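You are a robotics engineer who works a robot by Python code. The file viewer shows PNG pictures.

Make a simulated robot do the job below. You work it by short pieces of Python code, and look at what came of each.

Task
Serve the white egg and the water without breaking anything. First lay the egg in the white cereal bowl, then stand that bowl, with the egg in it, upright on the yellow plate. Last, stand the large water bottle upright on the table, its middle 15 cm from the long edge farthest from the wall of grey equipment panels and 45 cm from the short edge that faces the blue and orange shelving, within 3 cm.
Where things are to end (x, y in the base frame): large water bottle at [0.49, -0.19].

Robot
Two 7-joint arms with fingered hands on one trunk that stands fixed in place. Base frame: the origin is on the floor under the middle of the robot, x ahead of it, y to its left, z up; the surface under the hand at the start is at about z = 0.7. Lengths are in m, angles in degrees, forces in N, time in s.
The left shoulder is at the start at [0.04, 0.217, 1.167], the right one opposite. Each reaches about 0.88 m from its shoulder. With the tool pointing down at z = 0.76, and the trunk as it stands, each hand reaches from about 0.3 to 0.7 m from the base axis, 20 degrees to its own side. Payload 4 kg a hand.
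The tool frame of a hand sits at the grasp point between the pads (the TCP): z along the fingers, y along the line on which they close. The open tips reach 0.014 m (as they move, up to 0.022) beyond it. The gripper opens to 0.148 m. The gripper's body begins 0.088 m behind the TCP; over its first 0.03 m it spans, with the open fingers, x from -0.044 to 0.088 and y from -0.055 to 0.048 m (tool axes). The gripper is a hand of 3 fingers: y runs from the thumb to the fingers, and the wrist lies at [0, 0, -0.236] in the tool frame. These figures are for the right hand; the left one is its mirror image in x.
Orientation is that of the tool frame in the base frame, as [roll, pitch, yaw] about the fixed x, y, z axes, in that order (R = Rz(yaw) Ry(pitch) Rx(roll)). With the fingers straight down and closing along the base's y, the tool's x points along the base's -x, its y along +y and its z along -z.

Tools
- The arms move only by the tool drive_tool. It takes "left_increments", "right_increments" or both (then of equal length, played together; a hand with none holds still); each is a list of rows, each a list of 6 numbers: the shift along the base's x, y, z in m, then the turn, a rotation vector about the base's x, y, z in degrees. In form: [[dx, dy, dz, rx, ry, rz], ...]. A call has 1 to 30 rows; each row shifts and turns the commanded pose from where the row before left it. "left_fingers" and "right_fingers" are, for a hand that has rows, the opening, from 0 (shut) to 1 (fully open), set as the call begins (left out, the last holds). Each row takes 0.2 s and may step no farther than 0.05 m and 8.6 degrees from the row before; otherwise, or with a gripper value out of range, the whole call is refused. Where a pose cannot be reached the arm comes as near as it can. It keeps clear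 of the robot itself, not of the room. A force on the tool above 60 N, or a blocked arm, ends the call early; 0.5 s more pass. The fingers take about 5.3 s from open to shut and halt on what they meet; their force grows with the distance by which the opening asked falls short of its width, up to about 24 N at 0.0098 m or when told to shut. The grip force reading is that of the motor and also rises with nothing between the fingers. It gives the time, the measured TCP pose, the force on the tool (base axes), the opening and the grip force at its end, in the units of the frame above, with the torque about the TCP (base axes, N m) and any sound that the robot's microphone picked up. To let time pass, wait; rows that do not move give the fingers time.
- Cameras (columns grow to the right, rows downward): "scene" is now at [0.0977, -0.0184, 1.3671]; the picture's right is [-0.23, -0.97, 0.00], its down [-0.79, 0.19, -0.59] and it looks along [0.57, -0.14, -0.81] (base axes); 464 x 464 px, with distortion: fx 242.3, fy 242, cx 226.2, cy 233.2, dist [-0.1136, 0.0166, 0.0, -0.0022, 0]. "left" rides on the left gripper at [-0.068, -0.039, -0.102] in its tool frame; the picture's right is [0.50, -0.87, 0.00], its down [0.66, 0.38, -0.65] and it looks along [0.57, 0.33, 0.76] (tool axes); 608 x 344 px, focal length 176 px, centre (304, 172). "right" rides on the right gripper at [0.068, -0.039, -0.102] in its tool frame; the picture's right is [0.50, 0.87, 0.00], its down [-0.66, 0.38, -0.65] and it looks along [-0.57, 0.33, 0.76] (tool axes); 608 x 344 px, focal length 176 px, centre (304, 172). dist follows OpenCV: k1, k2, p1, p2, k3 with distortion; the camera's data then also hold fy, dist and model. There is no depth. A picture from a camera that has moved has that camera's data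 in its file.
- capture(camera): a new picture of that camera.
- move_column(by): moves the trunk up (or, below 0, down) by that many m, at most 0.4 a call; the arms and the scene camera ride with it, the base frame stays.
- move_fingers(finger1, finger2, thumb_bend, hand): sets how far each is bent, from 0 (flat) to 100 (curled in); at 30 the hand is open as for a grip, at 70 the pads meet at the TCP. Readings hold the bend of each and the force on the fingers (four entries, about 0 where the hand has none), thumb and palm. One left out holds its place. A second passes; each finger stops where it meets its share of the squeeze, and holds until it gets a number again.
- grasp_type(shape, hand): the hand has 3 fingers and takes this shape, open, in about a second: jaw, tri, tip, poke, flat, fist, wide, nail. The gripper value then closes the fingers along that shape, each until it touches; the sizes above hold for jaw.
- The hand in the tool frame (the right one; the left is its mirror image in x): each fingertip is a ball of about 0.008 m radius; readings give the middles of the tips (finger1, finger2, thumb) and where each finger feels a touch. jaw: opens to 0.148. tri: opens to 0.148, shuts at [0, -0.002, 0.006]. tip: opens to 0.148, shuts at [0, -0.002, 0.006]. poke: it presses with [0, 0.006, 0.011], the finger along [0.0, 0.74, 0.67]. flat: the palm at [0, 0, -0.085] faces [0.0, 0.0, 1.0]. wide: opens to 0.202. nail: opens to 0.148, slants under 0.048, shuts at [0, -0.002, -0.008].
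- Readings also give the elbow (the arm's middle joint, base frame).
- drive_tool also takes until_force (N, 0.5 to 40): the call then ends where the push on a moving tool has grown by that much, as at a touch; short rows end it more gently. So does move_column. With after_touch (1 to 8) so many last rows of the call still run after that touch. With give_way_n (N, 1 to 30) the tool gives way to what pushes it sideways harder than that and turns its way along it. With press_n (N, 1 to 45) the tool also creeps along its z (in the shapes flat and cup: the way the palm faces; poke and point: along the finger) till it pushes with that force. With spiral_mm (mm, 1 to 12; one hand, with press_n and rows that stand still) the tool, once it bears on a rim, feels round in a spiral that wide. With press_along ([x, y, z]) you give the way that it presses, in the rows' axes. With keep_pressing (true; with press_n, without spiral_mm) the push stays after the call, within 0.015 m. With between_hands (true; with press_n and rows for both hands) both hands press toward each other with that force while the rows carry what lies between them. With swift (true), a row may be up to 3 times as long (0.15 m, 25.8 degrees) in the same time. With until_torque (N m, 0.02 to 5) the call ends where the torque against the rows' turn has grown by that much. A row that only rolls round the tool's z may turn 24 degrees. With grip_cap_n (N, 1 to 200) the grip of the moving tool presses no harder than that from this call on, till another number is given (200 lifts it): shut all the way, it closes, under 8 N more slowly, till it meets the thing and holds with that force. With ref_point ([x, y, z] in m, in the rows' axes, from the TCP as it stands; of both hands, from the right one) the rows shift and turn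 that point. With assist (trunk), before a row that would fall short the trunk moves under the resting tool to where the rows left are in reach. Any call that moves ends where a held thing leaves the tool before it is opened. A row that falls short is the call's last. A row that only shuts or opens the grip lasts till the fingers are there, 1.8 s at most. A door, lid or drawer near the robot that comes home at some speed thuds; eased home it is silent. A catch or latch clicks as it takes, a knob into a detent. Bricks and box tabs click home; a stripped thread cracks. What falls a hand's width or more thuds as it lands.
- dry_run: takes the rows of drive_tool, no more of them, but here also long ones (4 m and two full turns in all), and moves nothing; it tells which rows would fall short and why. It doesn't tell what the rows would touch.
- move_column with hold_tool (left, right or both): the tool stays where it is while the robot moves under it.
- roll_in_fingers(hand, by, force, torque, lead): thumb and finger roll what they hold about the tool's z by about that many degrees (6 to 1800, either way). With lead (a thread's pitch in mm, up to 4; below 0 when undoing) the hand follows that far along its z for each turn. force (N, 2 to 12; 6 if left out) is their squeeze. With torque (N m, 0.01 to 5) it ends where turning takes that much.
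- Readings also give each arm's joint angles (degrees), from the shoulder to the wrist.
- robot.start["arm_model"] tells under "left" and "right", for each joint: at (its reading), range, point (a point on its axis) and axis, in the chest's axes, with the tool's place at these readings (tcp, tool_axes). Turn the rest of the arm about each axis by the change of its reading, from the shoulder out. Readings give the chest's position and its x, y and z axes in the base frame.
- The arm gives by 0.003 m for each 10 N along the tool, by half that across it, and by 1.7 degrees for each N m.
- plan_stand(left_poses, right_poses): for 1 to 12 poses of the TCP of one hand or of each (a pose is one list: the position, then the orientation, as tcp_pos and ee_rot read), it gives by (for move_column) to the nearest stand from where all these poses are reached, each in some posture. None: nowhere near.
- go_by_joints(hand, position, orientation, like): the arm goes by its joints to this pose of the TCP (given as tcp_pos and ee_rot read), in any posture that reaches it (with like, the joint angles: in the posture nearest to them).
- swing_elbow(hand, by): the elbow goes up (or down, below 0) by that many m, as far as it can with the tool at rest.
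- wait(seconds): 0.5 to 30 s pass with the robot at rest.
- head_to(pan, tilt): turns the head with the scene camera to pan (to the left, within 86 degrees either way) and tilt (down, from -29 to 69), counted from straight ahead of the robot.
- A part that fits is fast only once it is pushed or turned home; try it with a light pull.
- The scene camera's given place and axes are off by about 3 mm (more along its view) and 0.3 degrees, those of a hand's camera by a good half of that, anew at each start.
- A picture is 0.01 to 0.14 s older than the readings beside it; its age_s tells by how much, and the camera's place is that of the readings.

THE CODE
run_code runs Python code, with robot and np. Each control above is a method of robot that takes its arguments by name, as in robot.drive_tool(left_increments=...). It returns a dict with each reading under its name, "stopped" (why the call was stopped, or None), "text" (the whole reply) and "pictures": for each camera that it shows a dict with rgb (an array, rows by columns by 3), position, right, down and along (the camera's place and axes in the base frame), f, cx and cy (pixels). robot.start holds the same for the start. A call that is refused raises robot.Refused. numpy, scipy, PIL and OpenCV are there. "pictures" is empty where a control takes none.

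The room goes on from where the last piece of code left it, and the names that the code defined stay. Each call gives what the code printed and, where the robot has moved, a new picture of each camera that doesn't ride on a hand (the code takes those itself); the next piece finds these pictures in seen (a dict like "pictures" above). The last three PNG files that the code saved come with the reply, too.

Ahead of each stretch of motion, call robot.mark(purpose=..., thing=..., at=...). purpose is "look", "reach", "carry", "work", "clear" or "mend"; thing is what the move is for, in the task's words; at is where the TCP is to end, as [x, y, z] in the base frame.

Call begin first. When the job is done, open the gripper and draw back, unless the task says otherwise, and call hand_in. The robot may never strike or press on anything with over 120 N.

Request:
begin()

```text
The code runs in /workdir/runs/start0.
t: 0.0
left_tcp_pos: [0.3829, -0.0144, 1.0288]
left_ee_rot: [179.9, -0.1, 180.0]
left_wrist_force: [0.4, 0.2, 0.7]
left_wrist_torque: [0.01, 0.0, 0.01]
left_finger_gap: 0.1478
left_finger_force: 0.0
left_shape: jaw
left_bend: [30.0, 30.0, 30.0]
left_finger forces: [0.0, 0.0, 0.0, 0.1, 0.0, 0.0]
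left_fingertips: [[-0.0714, 0.041, 0.0055], [0.0707, 0.0417, 0.0057], [-0.0004, -0.082, 0.0056]]
left_joint angles: [113.1, 11.9, -97.6, 110.8, -98.7, 95.8, -23.4]
left_elbow: [0.3769, 0.2625, 1.309]
right_tcp_pos: [0.3971, -0.485, 1.0463]
right_ee_rot: [-180.0, -0.1, 180.0]
right_wrist_force: [0.4, 0.2, 0.2]
right_wrist_torque: [0.02, -0.01, 0.03]
right_finger_gap: 0.148
right_finger_force: 0.0
right_shape: jaw
right_bend: [30.0, 30.0, 30.0]
right_finger forces: [0.1, 0.0, 0.0, 0.0, 0.0, 0.0]
right_fingertips: [[0.07, 0.0412, 0.0059], [-0.071, 0.0408, 0.0061], [0.0001, -0.0813, 0.0056]]
right_joint angles: [94.5, -4.4, 73.0, 102.0, 32.0, 134.4, -59.3]
right_elbow: [0.4043, -0.2179, 1.2048]
trunk travel left (down, up): [-0.337, 0.169]
chest position: [0.0051, -0.0007, 1.166]
chest axes: [[1.0, 0.0, -0.0047], [0.0, 1.0, 0.001], [0.0047, -0.001, 1.0]]
head pan, tilt: [-13.5, 53.8]
at 0 s; pictures: scene
```

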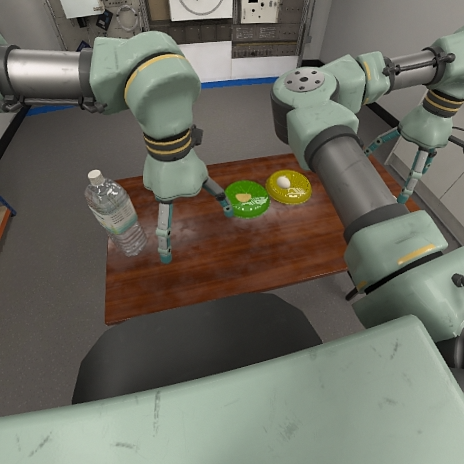

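```python
from PIL import Image
import cv2, os
def save(p,name,scale=2):
    im=Image.fromarray(p['rgb']); im=im.resize((im.width*scale,im.height*scale),Image.LANCZOS); im.save(name)
print(robot.start.keys())
print(robot.start['arm_model'])
P={}
for c in ['scene','left','right']:
    r=robot.capture(camera=c)
    print(r.keys())
    p=r['pictures'][c]; P[c]=p
    print({k:v for k,v in p.items() if k!='rgb'})
    save(p,c+'.png')
```

```text
dict_keys(['stopped', 'text', 't', 'left_tcp_pos', 'left_ee_rot', 'left_wrist_force', 'left_wrist_torque', 'left_finger_gap', 'left_finger_force', 'left_shape', 'left_bend', 'left_finger forces', 'left_fingertips', 'left_joint angles', 'left_elbow', 'right_tcp_pos', 'right_ee_rot', 'right_wrist_force', 'right_wrist_torque', 'right_finger_gap', 'right_finger_force', 'right_shape', 'right_bend', 'right_finger forces', 'right_fingertips', 'right_joint angles', 'right_elbow', 'trunk travel left (down, up)', 'chest position', 'chest axes', 'head pan, tilt', 'pictures', 'arm_model'])
{'left': {'at': [113.15, 11.95, -97.58, 110.82, -98.67, 95.8, -23.39], 'range': [[-66.0, 170.0], [-23.0, 147.0], [-147.0, 147.0], [2.0, 144.0], [-164.0, 164.0], [-164.0, 164.0], [-172.0, 172.0]], 'point': [[0.0345, 0.1475, 0.0008], [0.0345, 0.2177, 0.0008], [0.1329, 0.2404, 0.0434], [0.3697, 0.2643, 0.1415], [0.3891, 0.1726, 0.1366], [0.3713, -0.0125, 0.1037], [0.3718, -0.0126, 0.0487]], 'axis': [[0.0, -1.0, 0.001], [-0.3974, 0.0009, 0.9177], [-0.8978, -0.2074, -0.3886], [0.3689, 0.1282, -0.9206], [0.0942, 0.9802, 0.1742], [0.7905, 0.3443, 0.5065], [-0.0084, 0.001, 1.0]], 'slides': [False, False, False, False, False, False, False], 'tcp': [0.3733, -0.0128, -0.132], 'tool_axes': [[-1.0, -0.0001, -0.0084], [-0.0001, 1.0, -0.001], [0.0084, -0.001, -1.0]]}, 'right':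 {'at': [94.5, -4.41, 72.96, 101.99, 32.04, 134.4, -59.28], 'range': [[-66.0, 170.0], [-23.0, 147.0], [-147.0, 147.0], [2.0, 144.0], [-164.0, 164.0], [-164.0, 164.0], [-172.0, 172.0]], 'point': [[0.0345, -0.1453, 0.0011], [0.0345, -0.2154, 0.0012], [0.1434, -0.207, 0.0103], [0.3989, -0.2159, 0.0404], [0.4143, -0.3039, 0.0692], [0.3844, -0.483, 0.1212], [0.3849, -0.4831, 0.0662]], 'axis': [[0.0, -1.0, 0.001], [0.0831, -0.001, -0.9965], [0.9936, 0.0771, 0.0827], [0.1019, -0.2932, -0.9506], [-0.1584, -0.9482, 0.2754], [0.4467, -0.7457, -0.4943], [0.009, -0.0025, -1.0]], 'slides': [False, False, False, False, False, False, False], 'tcp': [0.3865, -0.4836, -0.1144], 'tool_axes': [[-1.0, 0.0003, -0.009], [0.0003, 1.0, -0.0025], [0.009, -0.0025, -1.0]]}}
dict_keys(['stopped', 'text', 'taken', 'pictures'])
{'position': array([ 0.0977, -0.0184,  1.3671]), 'right': array([-2.330e-01, -9.725e-01,  1.000e-04]), 'down': array([-0.7873,  0.1886, -0.587 ]), 'along': array([ 0.5708, -0.1369, -0.8096]), 'f': 242.3, 'cx': 226.2, 'cy': 233.2, 'fy': 242.0, 'dist': array([-0.1136,  0.0166,  0.    , -0.0022,  0.    ]), 'model': 'radial', 'age_s': 0.11}
dict_keys(['stopped', 'text', 'taken', 'pictures'])
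{'position': array([ 0.4499, -0.0539,  1.1311]), 'right': array([-0.498 , -0.8672,  0.    ]), 'down': array([-0.6557,  0.3766,  0.6543]), 'along': array([-0.5675,  0.3258, -0.7562]), 'f': 175.9, 'cx': 304.0, 'cy': 172.0, 'age_s': 0.097}
dict_keys(['stopped', 'text', 'taken', 'pictures'])
{'position': array([ 0.3285, -0.5242,  1.1487]), 'right': array([-0.4998,  0.8662, -0.001 ]), 'down': array([0.6554, 0.3789, 0.6534]), 'along': array([ 0.5663,  0.3258, -0.757 ]), 'f': 175.9, 'cx': 304.0, 'cy': 172.0, 'age_s': 0.099}
at 0 s; pictures: scene.png, left.png, right.png
```

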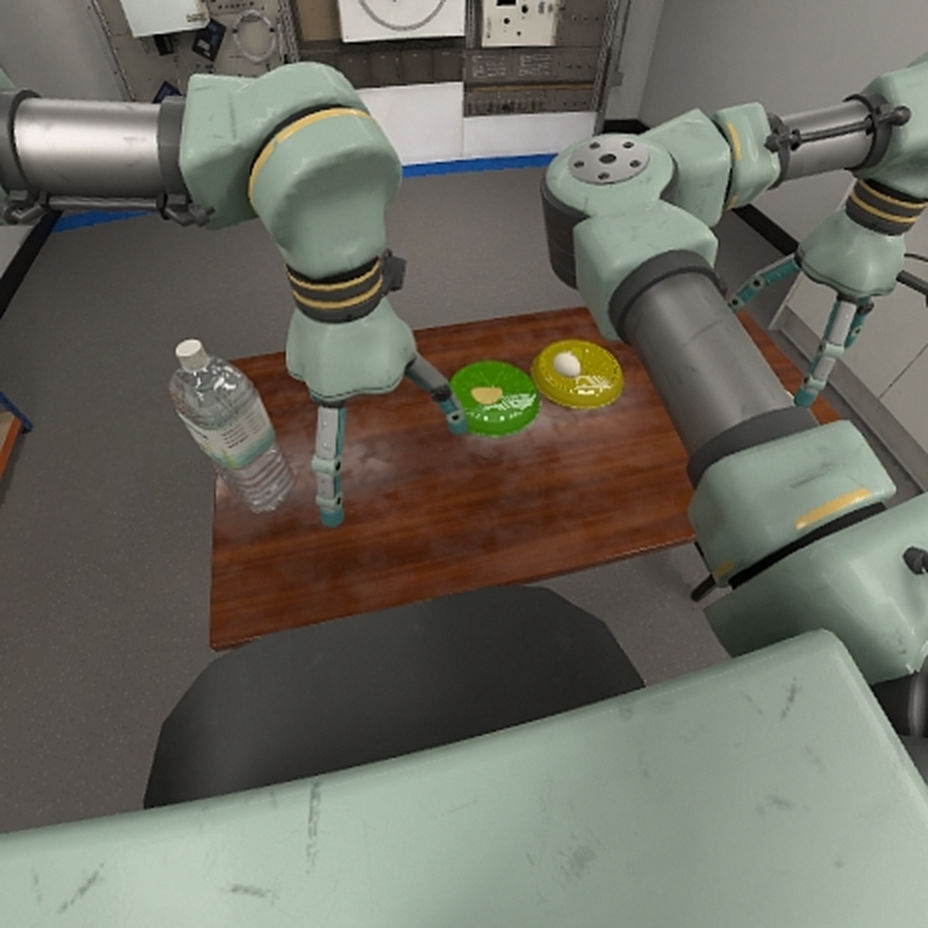

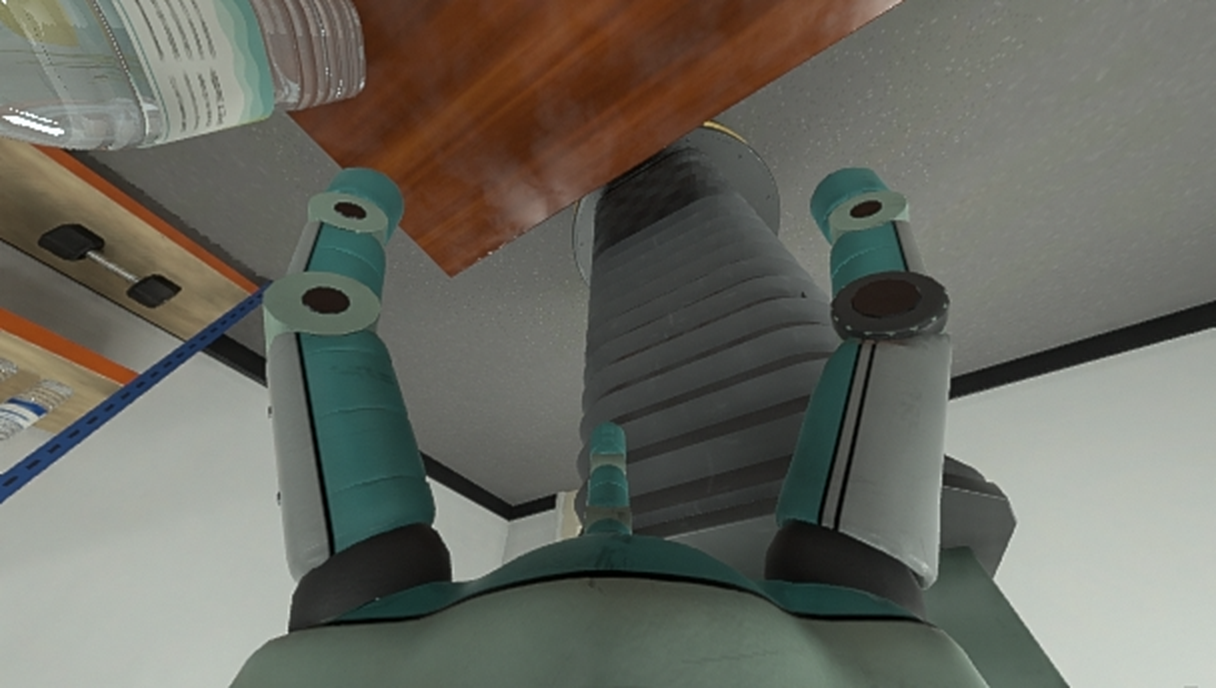

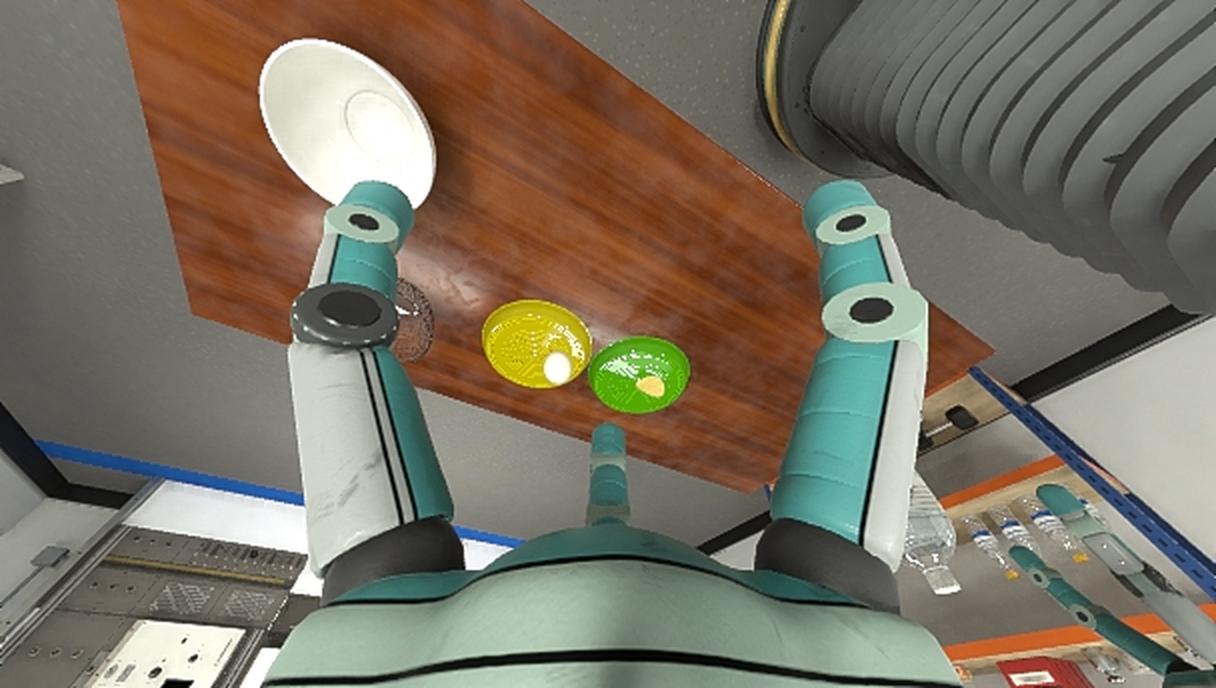

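```python
def ray(p,u,v):
    if 'dist' in p:
        K=np.array([[p['f'],0,p['cx']],[0,p.get('fy',p['f']),p['cy']],[0,0,1]])
        x,y=cv2.undistortPointsIter(np.array([[[u,v]]],float),K,np.array(p['dist'],float),None,None,(3,100,1e-9))[0,0]
    else:
        x=(u-p['cx'])/p['f']; y=(v-p['cy'])/p['f']
    d=np.array(p['along'])+x*np.array(p['right'])+y*np.array(p['down'])
    return np.array(p['position']),d/np.linalg.norm(d)
def onz(p,u,v,z):
    o,d=ray(p,u,v); return o+d*(z-o[2])/d[2]
def proj(p,X):
    X=np.atleast_2d(np.array(X,float))-p['position']
    z=X@p['along']; x=X@p['right']/z; y=X@p['down']/z
    if 'dist' in p:
        k1,k2,p1,p2,k3=p['dist']; r2=x*x+y*y; k=1+k1*r2+k2*r2**2+k3*r2**3
        x,y=x*k+2*p1*x*y+p2*(r2+2*x*x), y*k+p1*(r2+2*y*y)+2*p2*x*y
    return np.stack([p['cx']+p['f']*x,p['cy']+p.get('fy',p['f'])*y],1)
def tri(*obs):
    A=np.zeros((3,3));b=np.zeros(3);R=[]
    for p,u,v in obs:
        o,d=ray(p,u,v);M=np.eye(3)-np.outer(d,d);A+=M;b+=M@o;R.append((o,M))
    X=np.linalg.solve(A,b)
    return X.round(4),[round(float(np.linalg.norm(M@(X-o))),4) for o,M in R]
from PIL import ImageDraw
def crop(p,box,name,s=6,pts=None,step=10):
    im=Image.fromarray(p['rgb']).crop(box); im=im.resize((im.width*s,im.height*s),Image.BICUBIC)
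    d=ImageDraw.Draw(im)
    for u in range((box[0]//step+1)*step,box[2],step):
        x=(u-box[0]+.5)*s; d.line([x,0,x,6],fill='cyan'); d.text((x-8,8),str(u),fill='cyan')
    for v in range((box[1]//step+1)*step,box[3],step):
        y=(v-box[1]+.5)*s; d.line([0,y,6,y],fill='cyan'); d.text((8,y-5),str(v),fill='cyan')
    if pts is not None:
        for u,v in pts:
            x=(u-box[0]+.5)*s;y=(v-box[1]+.5)*s; d.ellipse([x-1.5,y-1.5,x+1.5,y+1.5],fill='red')
    im.save(name)
crop(P['scene'],(210,150,330,230),'a.png',9)
crop(P['right'],(110,0,360,220),'b.png',5)
crop(P['scene'],(70,155,180,335),'c.png',6)
```

```text
at 0 s; pictures: a.png, b.png, c.png
```

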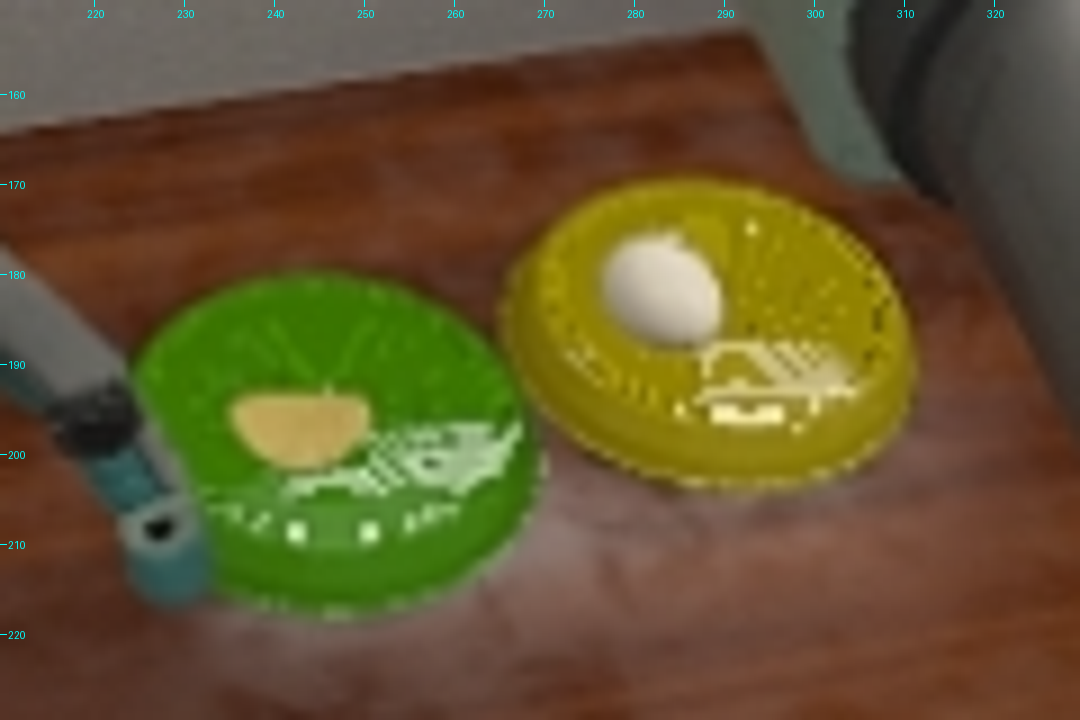

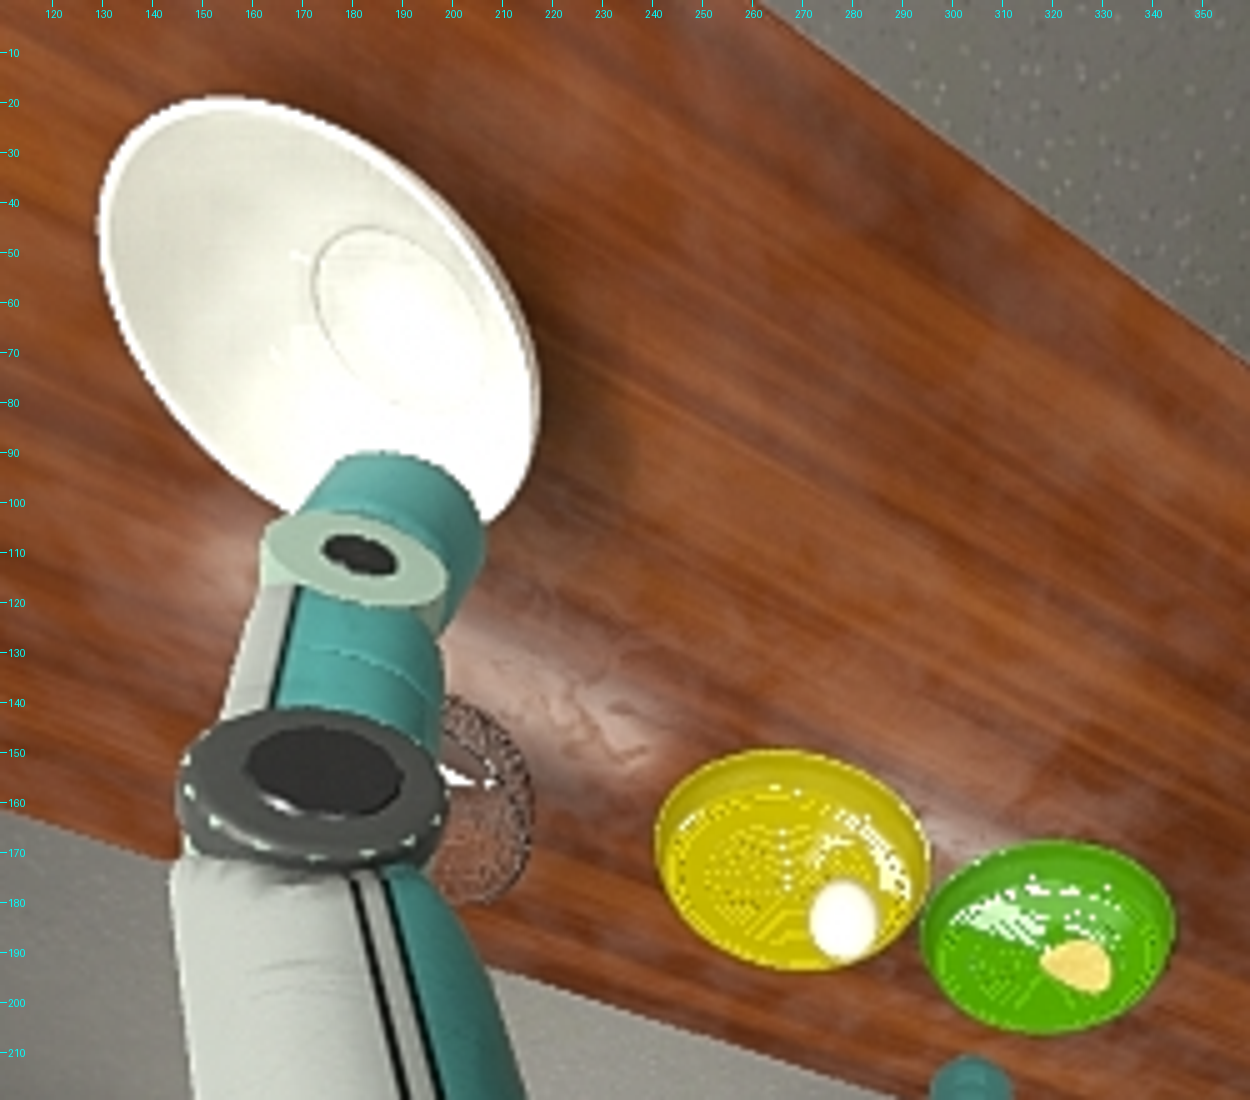

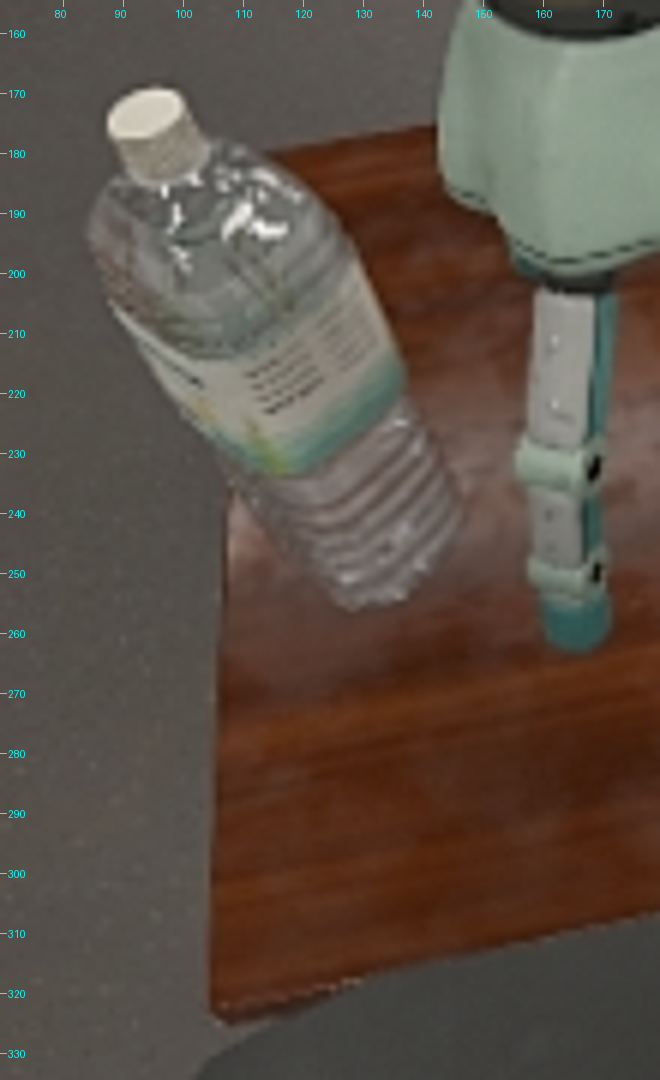

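```python
S,L,Rr=P['scene'],P['left'],P['right']
print('egg',tri((S,283,181.7),(Rr,278,183.5)))
print('chip',tri((S,243,196.5),(Rr,325,192.7)))
print('corner near left',tri((S,104.3,322.5),(L,225,138),(Rr,497,176)))
print('cap',tri((S,94,173.3),(Rr,473.5,295)))
for n,p,u,v in [('nl',S,104.3,322.5),('nl',L,225,138),('nl',Rr,497,176),('fr',Rr,96,156.5),('r',Rr,58.5,0),('near',Rr,262,0),('near',S,346,270),('near',L,451,0),('far',S,293,153),('far',S,115,179.5),('left',S,108,238),('fl',Rr,376,246)]:
    print(n,onz(p,u,v,.70).round(3))
def fitcirc(X):
    X=np.array(X)[:,:2];A=np.c_[2*X,np.ones(len(X))];s=np.linalg.lstsq(A,(X**2).sum(1),rcond=None)[0];r=np.sqrt(s[2]+s[0]**2+s[1]**2)
    return s[:2].round(4),round(r,4),round(float(np.std(np.linalg.norm(X-s[:2],axis=1))),4)
ys=[(265,185),(270,174.5),(285,169),(300,173),(310,184),(310.5,194),(303,202),(292,204.3),(280,202),(270,195)]
yr=[(240.3,168),(246,156),(265,149),(285,155),(295.3,170),(290,185),(270,193.3),(250,187)]
bw=[(129,45),(135,26),(154,18.5),(180,25),(200,41),(213,62),(217,80),(213,97),(165,100),(148,86),(135,67)]
for z in [.70,.71,.72,.73,.74,.76,.78]:
    print(z,fitcirc([onz(S,*q,z) for q in ys]),fitcirc([onz(Rr,*q,z) for q in yr]),fitcirc([onz(Rr,*q,z) for q in bw]))
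crop(Rr,(420,150,608,344),'a.png',6)
crop(L,(0,0,260,160),'b.png',5)
```

```text
egg (array([ 0.7269, -0.3949,  0.736 ]), [0.0027, 0.0027])
chip (array([ 0.697 , -0.2265,  0.7233]), [0.0026, 0.0026])
corner near left (array([0.3469, 0.2668, 0.694 ]), [0.0052, 0.0052, 0.003])
cap (array([0.5996, 0.1848, 1.0002]), [0.0016, 0.0016])
nl [0.349 0.269 0.7  ]
nl [0.344 0.26  0.7  ]
nl [0.348 0.251 0.7  ]
fr [ 0.935 -0.928  0.7  ]
r [ 0.529 -0.928  0.7  ]
near [ 0.343 -0.605  0.7  ]
near [ 0.34  -0.466  0.7  ]
near [ 0.344 -0.291  0.7  ]
far [ 0.941 -0.538  0.7  ]
far [0.947 0.257 0.7  ]
left [0.643 0.268 0.7  ]
fl [0.921 0.257 0.7  ]
0.7 (array([ 0.7402, -0.4299]), np.float64(0.0983), 0.0039) (array([ 0.7312, -0.4336]), np.float64(0.0959), 0.0035) (array([ 0.5452, -0.7316]), np.float64(0.0885), 0.0011)
0.71 (array([ 0.7305, -0.4237]), np.float64(0.0969), 0.0039) (array([ 0.7222, -0.4357]), np.float64(0.0938), 0.0034) (array([ 0.5404, -0.727 ]), np.float64(0.0865), 0.0011)
0.72 (array([ 0.7209, -0.4175]), np.float64(0.0954), 0.0038) (array([ 0.7132, -0.4377]), np.float64(0.0916), 0.0033) (array([ 0.5356, -0.7223]), np.float64(0.0845), 0.0011)
0.73 (array([ 0.7113, -0.4114]), np.float64(0.0939), 0.0037) (array([ 0.7043, -0.4397]), np.float64(0.0895), 0.0032) (array([ 0.5307, -0.7177]), np.float64(0.0825), 0.001)
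0.74 (array([ 0.7016, -0.4052]), np.float64(0.0924), 0.0037) (array([ 0.6953, -0.4417]), np.float64(0.0874), 0.0032) (array([ 0.5259, -0.7131]), np.float64(0.0806), 0.001)
0.76 (array([ 0.6824, -0.3929]), np.float64(0.0895), 0.0036) (array([ 0.6773, -0.4458]), np.float64(0.0831), 0.003) (array([ 0.5163, -0.7038]), np.float64(0.0766), 0.001)
0.78 (array([ 0.6631, -0.3805]), np.float64(0.0865), 0.0034) (array([ 0.6594, -0.4498]), np.float64(0.0788), 0.0028) (array([ 0.5066, -0.6946]), np.float64(0.0727), 0.0009)
at 0 s; pictures: a.png, b.png
```

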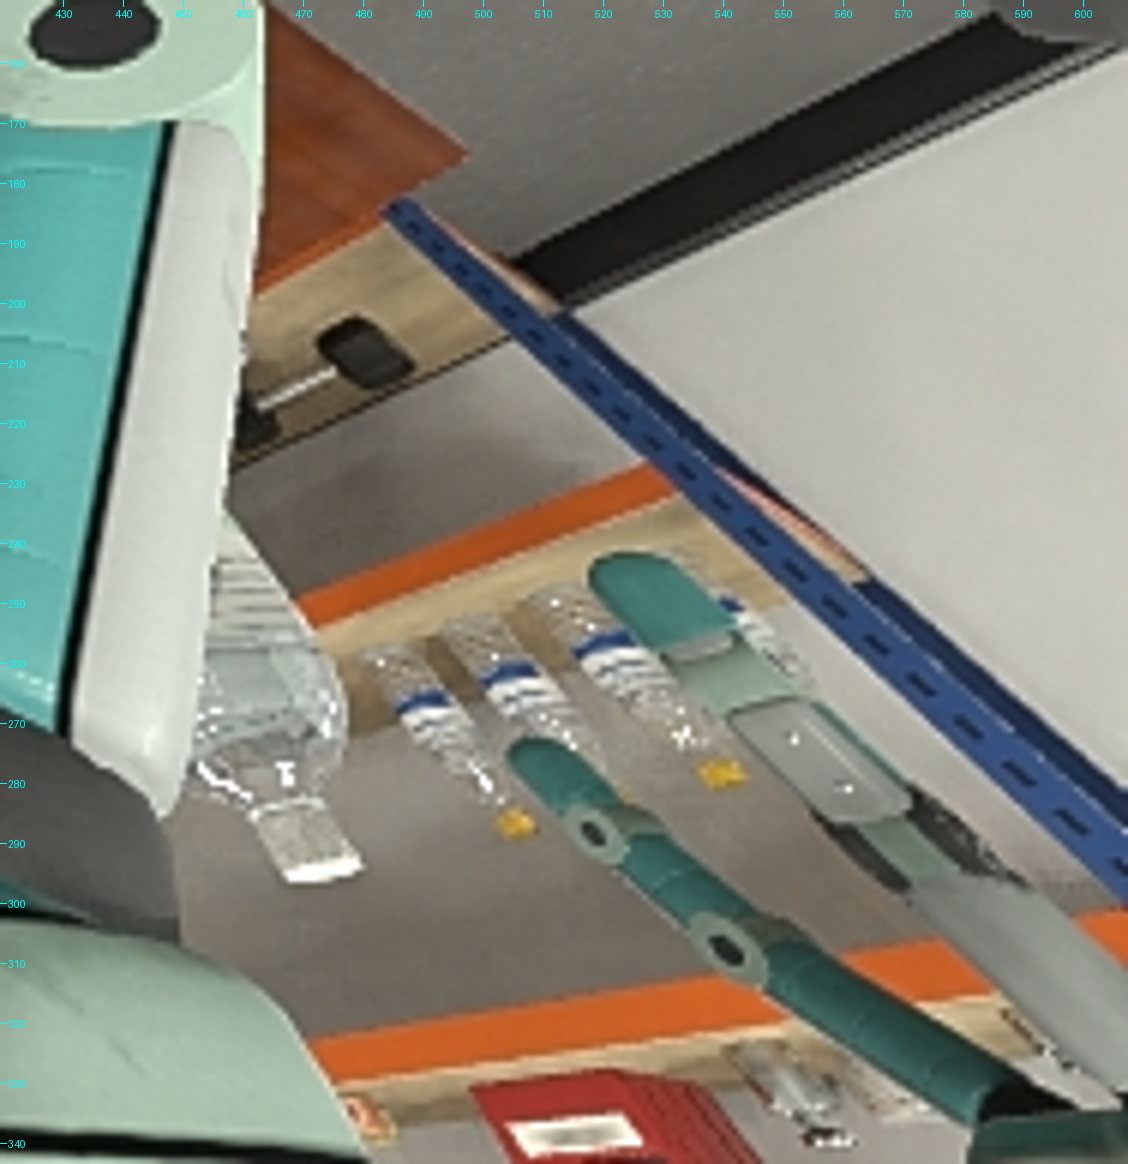

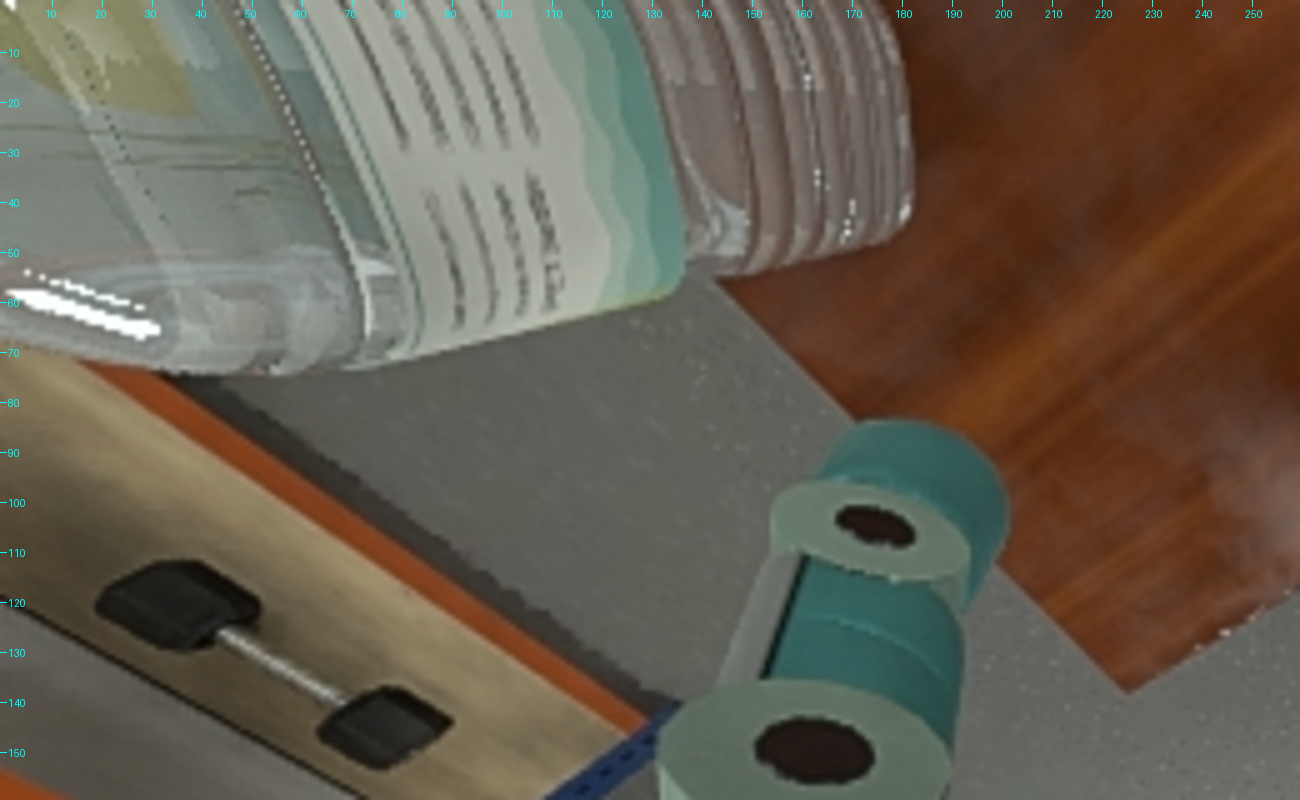

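```python
from scipy.spatial.transform import Rotation as Rot
def RM(e): return Rot.from_euler('xyz',e,degrees=True).as_matrix()
st=robot.start
def totool(p,pos,e):
    R=RM(e); q=dict(p); q['position']=R.T@(p['position']-np.array(pos))
    for k in ['right','down','along']: q[k]=R.T@p[k]
    return q
q=totool(Rr,st['right_tcp_pos'],st['right_ee_rot'])
print(proj(q,st['right_fingertips']))
for xo in [0.008,0.010,0.012]:
  for uv in [(174,153.5),(181,110.5)]:
    o,d=ray(q,*uv); print(xo,(o+d*(xo-o[0])/d[0]).round(4))
def ortho(p,z,x0,x1,y0,y1,res=0.0005):
    xs=np.arange(x1,x0,-res); ys=np.arange(y1,y0,-res)
    X,Y=np.meshgrid(xs,ys,indexing='ij')
    uv=proj(p,np.c_[X.ravel(),Y.ravel(),np.full(X.size,z)]).astype(np.float32)
    return cv2.remap(p['rgb'],uv[:,0].reshape(X.shape),uv[:,1].reshape(X.shape),cv2.INTER_CUBIC)
Image.fromarray(np.vstack([ortho(S,.71,.58,.88,-.65,-.1),ortho(Rr,.71,.58,.88,-.65,-.1)])).save('a.png')
crop(S,(135,130,250,275),'b.png',7)
crop(S,(355,80,464,215),'c.png',7)
```

```text
[[419.51440479 104.5427516 ]
 [303.66003278 219.71991335]
 [187.76525531 103.45127256]]
0.008 [ 0.008  -0.064  -0.0446]
0.008 [ 0.008  -0.0756 -0.0154]
0.01 [ 0.01   -0.0632 -0.0465]
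0.01 [ 0.01   -0.0744 -0.0183]
0.012 [ 0.012  -0.0624 -0.0484]
0.012 [ 0.012  -0.0732 -0.0212]
at 0 s; pictures: a.png, b.png, c.png
```

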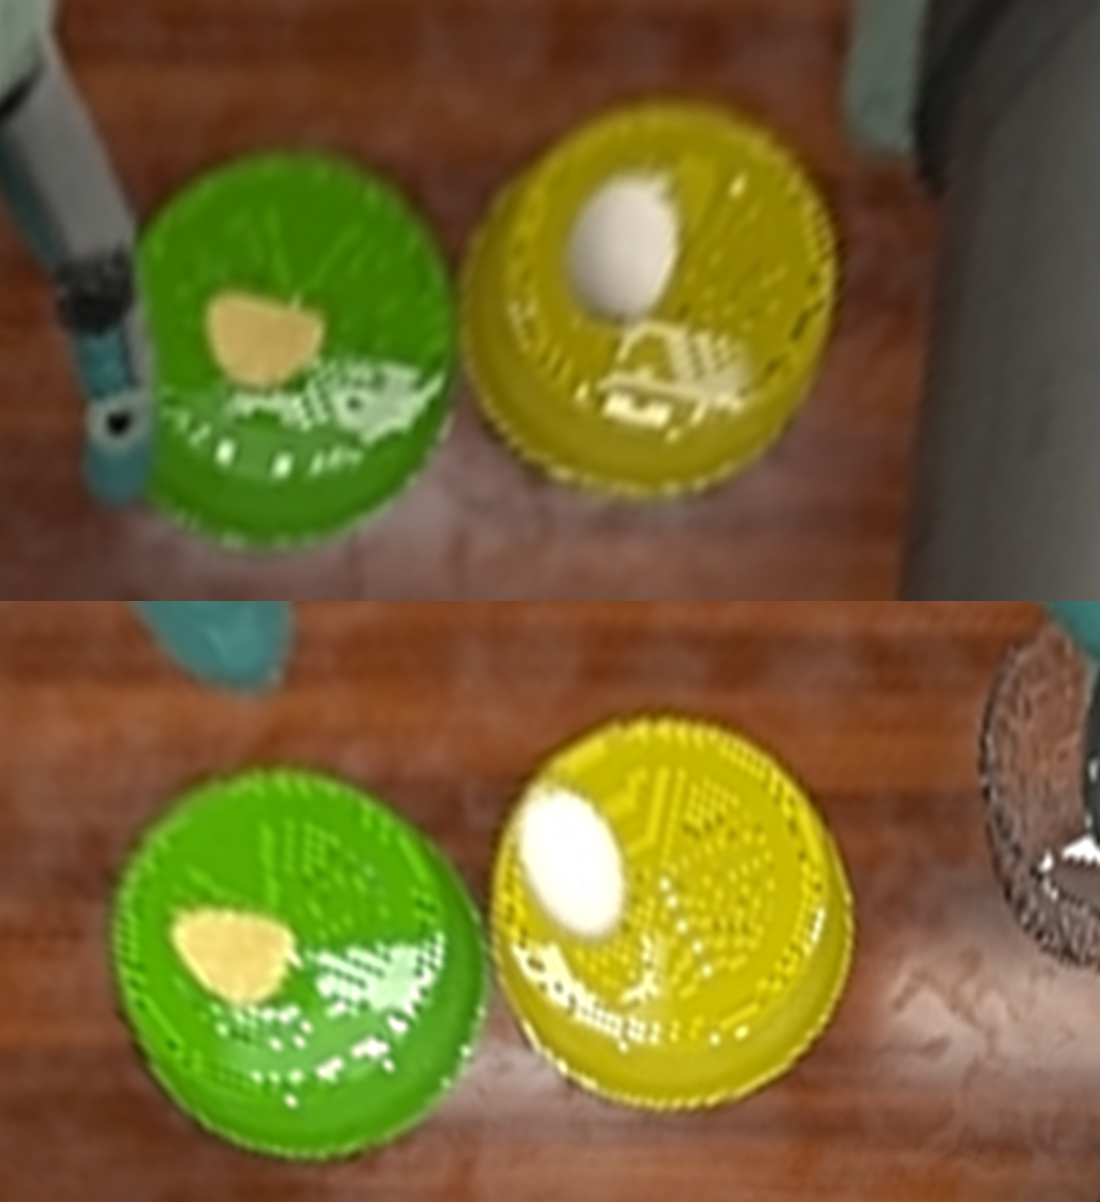

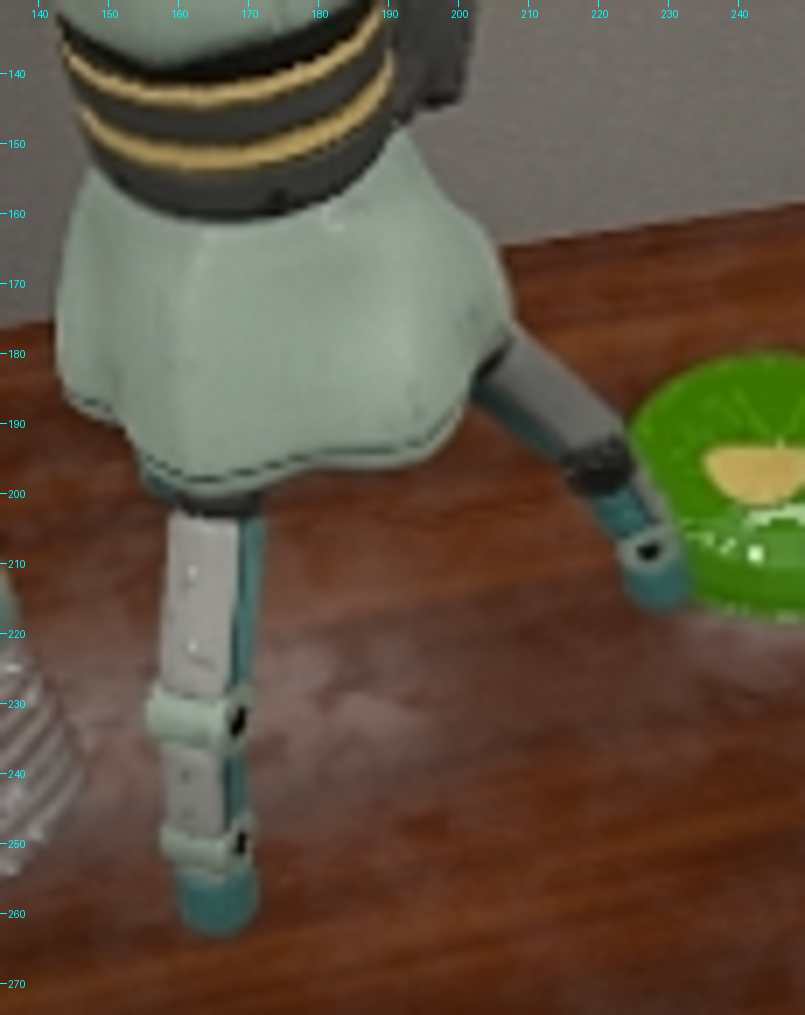

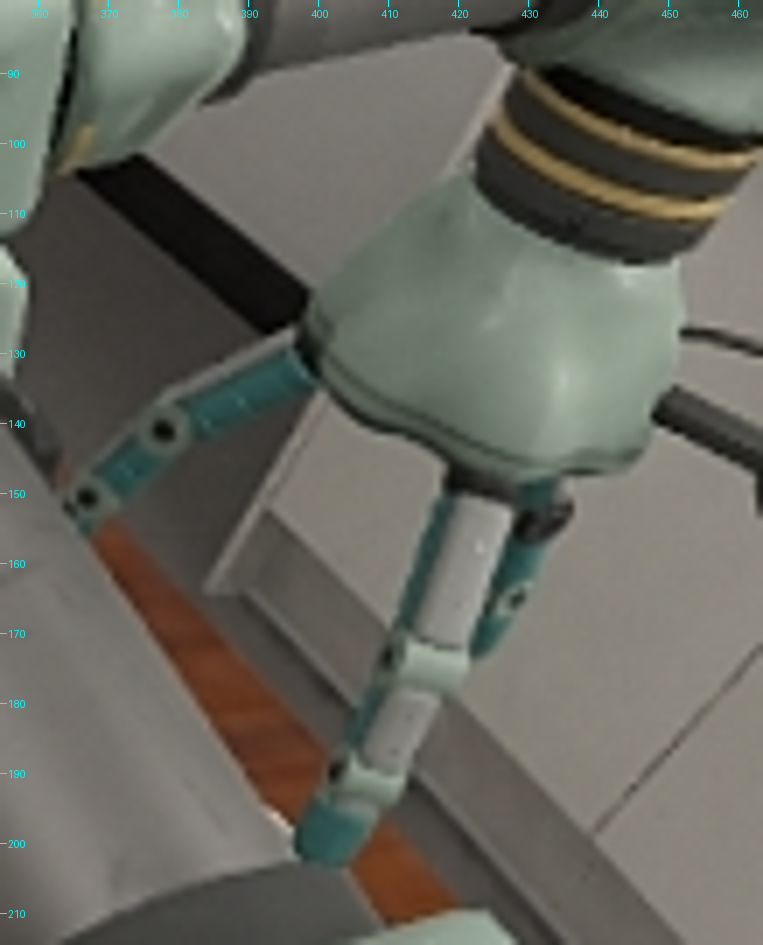

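```python
def toolR(az,tilt,thumb):
    # tool leans by tilt so that fingers point toward azimuth az; thumb = azimuth of thumb (before the lean)
    R0=Rot.from_euler('z',thumb+90,degrees=True).as_matrix()@np.diag([-1.,1,-1])
    a=np.radians(az); ax=np.array([np.sin(a),-np.cos(a),0])
    return Rot.from_rotvec(ax*np.radians(tilt)).as_matrix()@R0
def eul(R): return Rot.from_matrix(R).as_euler('xyz',degrees=True)
def row(p0,R0,p1,R1): return list(np.array(p1)-np.array(p0))+list(np.degrees(Rot.from_matrix(R1@R0.T).as_rotvec()))
print(toolR(0,30,0).round(2))
p0=np.array(st['right_tcp_pos']);R0=RM(st['right_ee_rot'])
egg=np.array([0.727,-0.395,0.733])
for az,tilt,th in [(-15,35,-15),(-15,30,-15),(-15,25,-15),(-15,35,-135),(0,35,-120),(-15,40,-15)]:
    R=toolR(az,tilt,th); g=egg-0.01*R[:,2]; pre=g+[-.03,0,.1]
    r=robot.dry_run(right_increments=[row(p0,R0,pre,R),row(pre,R,g,R)])
    print(az,tilt,th,r['text'])
    print(robot.plan_stand(right_poses=[list(g)+list(eul(R))])['text'])
print(r)
```

```text
[[-0.   -0.87  0.5 ]
 [-1.    0.    0.  ]
 [-0.   -0.5  -0.87]]
-15 35 -15 every row is in reach
right fingertips at the last pose, as now bent (base frame): [[0.672, -0.454, 0.714], [0.709, -0.317, 0.714], [0.788, -0.411, 0.785]]
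by: -0.2
-15 30 -15 every row is in reach
right fingertips at the last pose, as now bent (base frame): [[0.671, -0.453, 0.717], [0.707, -0.316, 0.717], [0.792, -0.412, 0.779]]
by: -0.2
-15 25 -15 every row is in reach
right fingertips at the last pose, as now bent (base frame): [[0.669, -0.453, 0.72], [0.706, -0.316, 0.721], [0.795, -0.413, 0.773]]
by: -0.2
-15 35 -135 every row is in reach
right fingertips at the last pose, as now bent (base frame): [[0.709, -0.317, 0.714], [0.788, -0.411, 0.785], [0.672, -0.454, 0.714]]
by: -0.2
0 35 -120 every row is in reach
right fingertips at the last pose, as now bent (base frame): [[0.689, -0.323, 0.714], [0.79, -0.395, 0.785], [0.689, -0.466, 0.714]]
by: -0.2
-15 40 -15 every row is in reach
right fingertips at the last pose, as now bent (base frame): [[0.674, -0.454, 0.711], [0.711, -0.317, 0.711], [0.783, -0.41, 0.79]]
by: -0.2
{'stopped': None, 'text': 'every row is in reach\nright fingertips at the last pose, as now bent (base frame): [[0.674, -0.454, 0.711], [0.711, -0.317, 0.711], [0.783, -0.41, 0.79]]', 'every row is in reach': '', 'right fingertips at the last pose, as now bent (base frame)': [[0.674, -0.454, 0.711], [0.711, -0.317, 0.711], [0.783, -0.41, 0.79]], 'pictures': {}}
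at 0 s; pictures: scene
```

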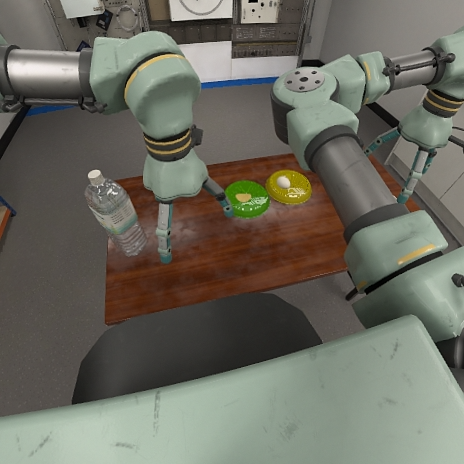

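```python
def chain(hand,p0,R0,poses):
    rows=[]
    for p,R in poses:
        rows.append(row(p0,R0,p,R)); p0,R0=np.array(p),R
    return robot.dry_run(**{hand+'_increments':rows})['text']
bowl=np.array([0.516,-0.704,0.73])
for tilt in [10,15,20,25]:
  for th in [-15,-135]:
    R=toolR(-15,tilt,th); R2=toolR(-45,tilt,th-30)
    print(tilt,th,chain('right',p0,R0,[(egg+[-.03,0,.1],R),(egg,R),(egg+[-.03,0,.1],R),(bowl+[0,0,.1],R2),(bowl,R2)]))
pl=np.array(st['left_tcp_pos']);Rl=RM(st['left_ee_rot'])
for th in [-90,-60,-30,0,-120]:
    R=toolR(0,0,th)
    print(th,chain('left',pl,Rl,[([.6,.185,1.04],R),([.6,.185,.985],R),([.6,.185,1.02],R),([.49,-.19,1.02],R),([.49,-.19,.985],R),([.49,-.19,1.06],R)]))
```

```text
10 -15 right hand would fall short: row 2, 3, 5 (row 2: the arm is stretched; short by 0.101 m and 0.0 degrees; the last pose is in reach with the trunk moved by -0.1 m; with assist the robot looks for a place from which the rows are in reach)
right fingertips at the last pose, as now bent (base frame): [[0.436, -0.726, 0.718], [0.536, -0.625, 0.718], [0.572, -0.761, 0.74]]
10 -135 right hand would fall short: row 2, 3, 5 (row 2: the arm is stretched; short by 0.1 m and 0.0 degrees; the last pose is in reach with the trunk moved by -0.1 m; with assist the robot looks for a place from which the rows are in reach)
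right fingertips at the last pose, as now bent (base frame): [[0.536, -0.626, 0.718], [0.572, -0.761, 0.74], [0.436, -0.726, 0.718]]
15 -15 right hand would fall short: row 2, 3, 5 (row 2: the arm is stretched; short by 0.058 m and 0.0 degrees; the last pose is in reach with the trunk moved by -0.05 m; with assist the robot looks for a place from which the rows are in reach)
right fingertips at the last pose, as now bent (base frame): [[0.437, -0.727, 0.715], [0.537, -0.626, 0.715], [0.571, -0.761, 0.747]]
15 -135 right hand would fall short: row 2, 3, 5 (row 2: the arm is stretched; short by 0.058 m and 0.0 degrees; the last pose is in reach with the trunk moved by -0.05 m; with assist the robot looks for a place from which the rows are in reach)
right fingertips at the last pose, as now bent (base frame): [[0.537, -0.626, 0.715], [0.571, -0.761, 0.747], [0.437, -0.727, 0.715]]
20 -15 right hand would fall short: row 2 (row 2: the arm is stretched; short by 0.024 m and 0.0 degrees; another posture of the arm reaches the last pose; with assist the robot looks for a place from which the rows are in reach)
right fingertips at the last pose, as now bent (base frame): [[0.438, -0.728, 0.711], [0.538, -0.627, 0.712], [0.57, -0.759, 0.754]]
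20 -135 right hand would fall short: row 2 (row 2: the arm is stretched; short by 0.024 m and 0.0 degrees; another posture of the arm reaches the last pose; with assist the robot looks for a place from which the rows are in reach)
right fingertips at the last pose, as now bent (base frame): [[0.539, -0.628, 0.711], [0.57, -0.759, 0.754], [0.438, -0.728, 0.712]]
25 -15 every row is in reach
right fingertips at the last pose, as now bent (base frame): [[0.439, -0.729, 0.708], [0.54, -0.629, 0.709], [0.568, -0.758, 0.761]]
25 -135 every row is in reach
right fingertips at the last pose, as now bent (base frame): [[0.54, -0.629, 0.708], [0.568, -0.758, 0.76], [0.439, -0.729, 0.709]]
-90 left hand would fall short: row 4, 5, 6 (row 4: the arm would meet the other arm; short by 0.014 m and 0.0 degrees; no clear posture reaches the last pose from here; it does with the tool turned by [-15.0, 0.0, 0.0] degrees about the base axes; with assist the robot looks for a place from which the rows are in reach)
left fingertips at the last pose, as now bent (base frame): [[0.56, -0.148, 1.056], [0.418, -0.148, 1.055], [0.489, -0.271, 1.056]]
-60 left hand would fall short: row 4, 5, 6 (row 4: the arm would meet the other arm; short by 0.016 m and 0.0 degrees; no clear posture reaches the last pose from here; it does with the tool turned by [-14.0, 4.0, 0.0] degrees about the base axes; with assist the robot looks for a place from which the rows are in reach)
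left fingertips at the last pose, as now bent (base frame): [[0.53, -0.118, 1.056], [0.407, -0.189, 1.055], [0.53, -0.26, 1.056]]
-30 left hand would fall short: row 4, 5, 6 (row 4: the arm would meet the other arm; short by 0.013 m and 0.0 degrees; no clear posture reaches the last pose from here; it does with the tool turned by [-29.0, -8.0, 0.0] degrees about the base axes; with assist the robot looks for a place from which the rows are in reach)
left fingertips at the last pose, as now bent (base frame): [[0.489, -0.107, 1.056], [0.418, -0.23, 1.055], [0.56, -0.23, 1.056]]
0 left hand would fall short: row 4, 5, 6 (row 4: the arm would meet the other arm; short by 0.015 m and 0.0 degrees; no clear posture reaches the last pose from here; it does with the tool turned by [-15.0, 0.0, 0.0] degrees about the base axes; with assist the robot looks for a place from which the rows are in reach)
left fingertips at the last pose, as now bent (base frame): [[0.448, -0.118, 1.056], [0.448, -0.26, 1.055], [0.571, -0.189, 1.056]]
-120 left hand would fall short: row 4, 5, 6 (row 4: the arm would meet the other arm; short by 0.014 m and 0.0 degrees; no clear posture reaches the last pose from here; it does with the tool turned by [-26.0, 15.0, 0.0] degrees about the base axes; with assist the robot looks for a place from which the rows are in reach)
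left fingertips at the last pose, as now bent (base frame): [[0.571, -0.189, 1.056], [0.448, -0.118, 1.055], [0.448, -0.26, 1.056]]
at 0 s; pictures: scene
```

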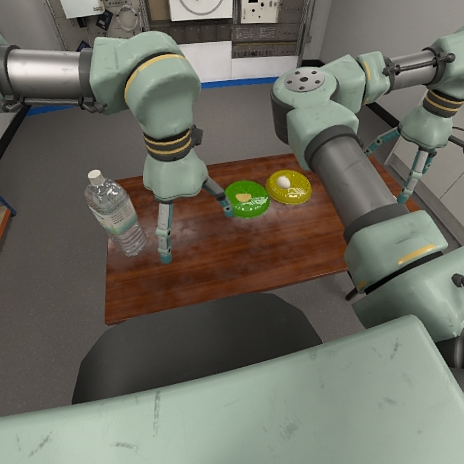

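```python
from scipy.spatial.transform import Slerp
from scipy.special import comb
last=dict(robot.start)
def pose(h): return np.array(last[h+'_tcp_pos']),RM(last[h+'_ee_rot'])
def show(r,h):
    print('stopped:',r['stopped'])
    for k in r:
        if k.startswith(h) or k in('t','chest position') or 'sound' in k or 'heard' in k: print(' ',k,r[k])
    extra=[l for l in r['text'].split('\n') if not l.startswith(('left_','right_','t:','trunk','chest','head'))]
    print(extra)
def curve(p0,R0,ctrl,R1,step=0.035,astep=7,nmin=3,rw=(0,1)):
    # Bezier path through control points, eased in and out
    C=np.array([p0]+list(ctrl),float);n=len(C)-1
    t=np.linspace(0,1,400);B=sum(comb(n,i)*np.outer(t**i*(1-t)**(n-i),C[i]) for i in range(n+1))
    s=np.r_[0,np.cumsum(np.linalg.norm(np.diff(B,axis=0),axis=1))]+t*1e-9
    rv=Rot.from_matrix(R1@R0.T).as_rotvec()
    for N in range(nmin,31):
        w=np.minimum(1,np.minimum(np.arange(N)+.7,N-np.arange(N)-.3)/2.7); u=np.r_[0,np.cumsum(w)]/w.sum()
        pts=np.stack([np.interp(u*s[-1],s,B[:,k]) for k in range(3)],1)
        ur=np.clip((u-rw[0])/(rw[1]-rw[0]),0,1)
        rows=np.c_[np.diff(pts,axis=0),np.degrees(np.outer(np.diff(ur),rv))]
        if np.linalg.norm(rows[:,:3],axis=1).max()<=step and np.linalg.norm(rows[:,3:],axis=1).max()<=astep: break
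    return rows.tolist()
def drive(h,rows,fingers=None,**kw):
    global last
    a={h+'_increments':rows}
    if fingers is not None: a[h+'_fingers']=fingers
    r=robot.drive_tool(**a,**kw); last=r; show(r,h); return r
def cap(c): return robot.capture(camera=c)['pictures'][c]
Re=toolR(-15,30,-15)
pre=egg-0.10*Re[:,2]
rows=curve(*pose('right'),[pre-0.12*Re[:,2],pre],Re,step=.04)
print(len(rows),robot.dry_run(right_increments=rows)['text'])
robot.mark(purpose='reach',thing='white egg',at=list(egg))
drive('right',rows,0.58)
R1=cap('right');S1=cap('scene');save(R1,'a.png')
```

```text
14 every row is in reach
right fingertips at the last pose, as now bent (base frame): [[0.627, -0.442, 0.795], [0.664, -0.305, 0.795], [0.748, -0.401, 0.857]]
stopped: None
  t 4.6
  right_tcp_pos [0.6804, -0.382, 0.8196]
  right_ee_rot [-150.2, 0.3, -105.1]
  right_wrist_force [0.7, 0.2, 0.2]
  right_wrist_torque [0.0, -0.02, -0.01]
  right_finger_gap 0.0845
  right_finger_force 0.0
  right_shape jaw
  right_bend [47.0, 47.0, 47.0]
  right_finger forces [0.0, 0.0, 0.0, 0.0, 0.0, 0.1]
  right_fingertips [[0.044, 0.0243, 0.0062], [-0.0431, 0.0254, 0.0058], [-0.0004, -0.051, 0.006]]
  right_joint angles [49.7, -4.4, 36.5, 73.1, 127.5, 100.4, -50.2]
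  right_elbow [0.3347, -0.2074, 0.9502]
  right joints allow a turn about the tool's z of [100.0, -150.0]
  chest position [0.0053, -0.0003, 1.166]
["right joints allow a turn about the tool's z of: [100.0, -150.0]"]
at 5 s; pictures: scene, a.png
```

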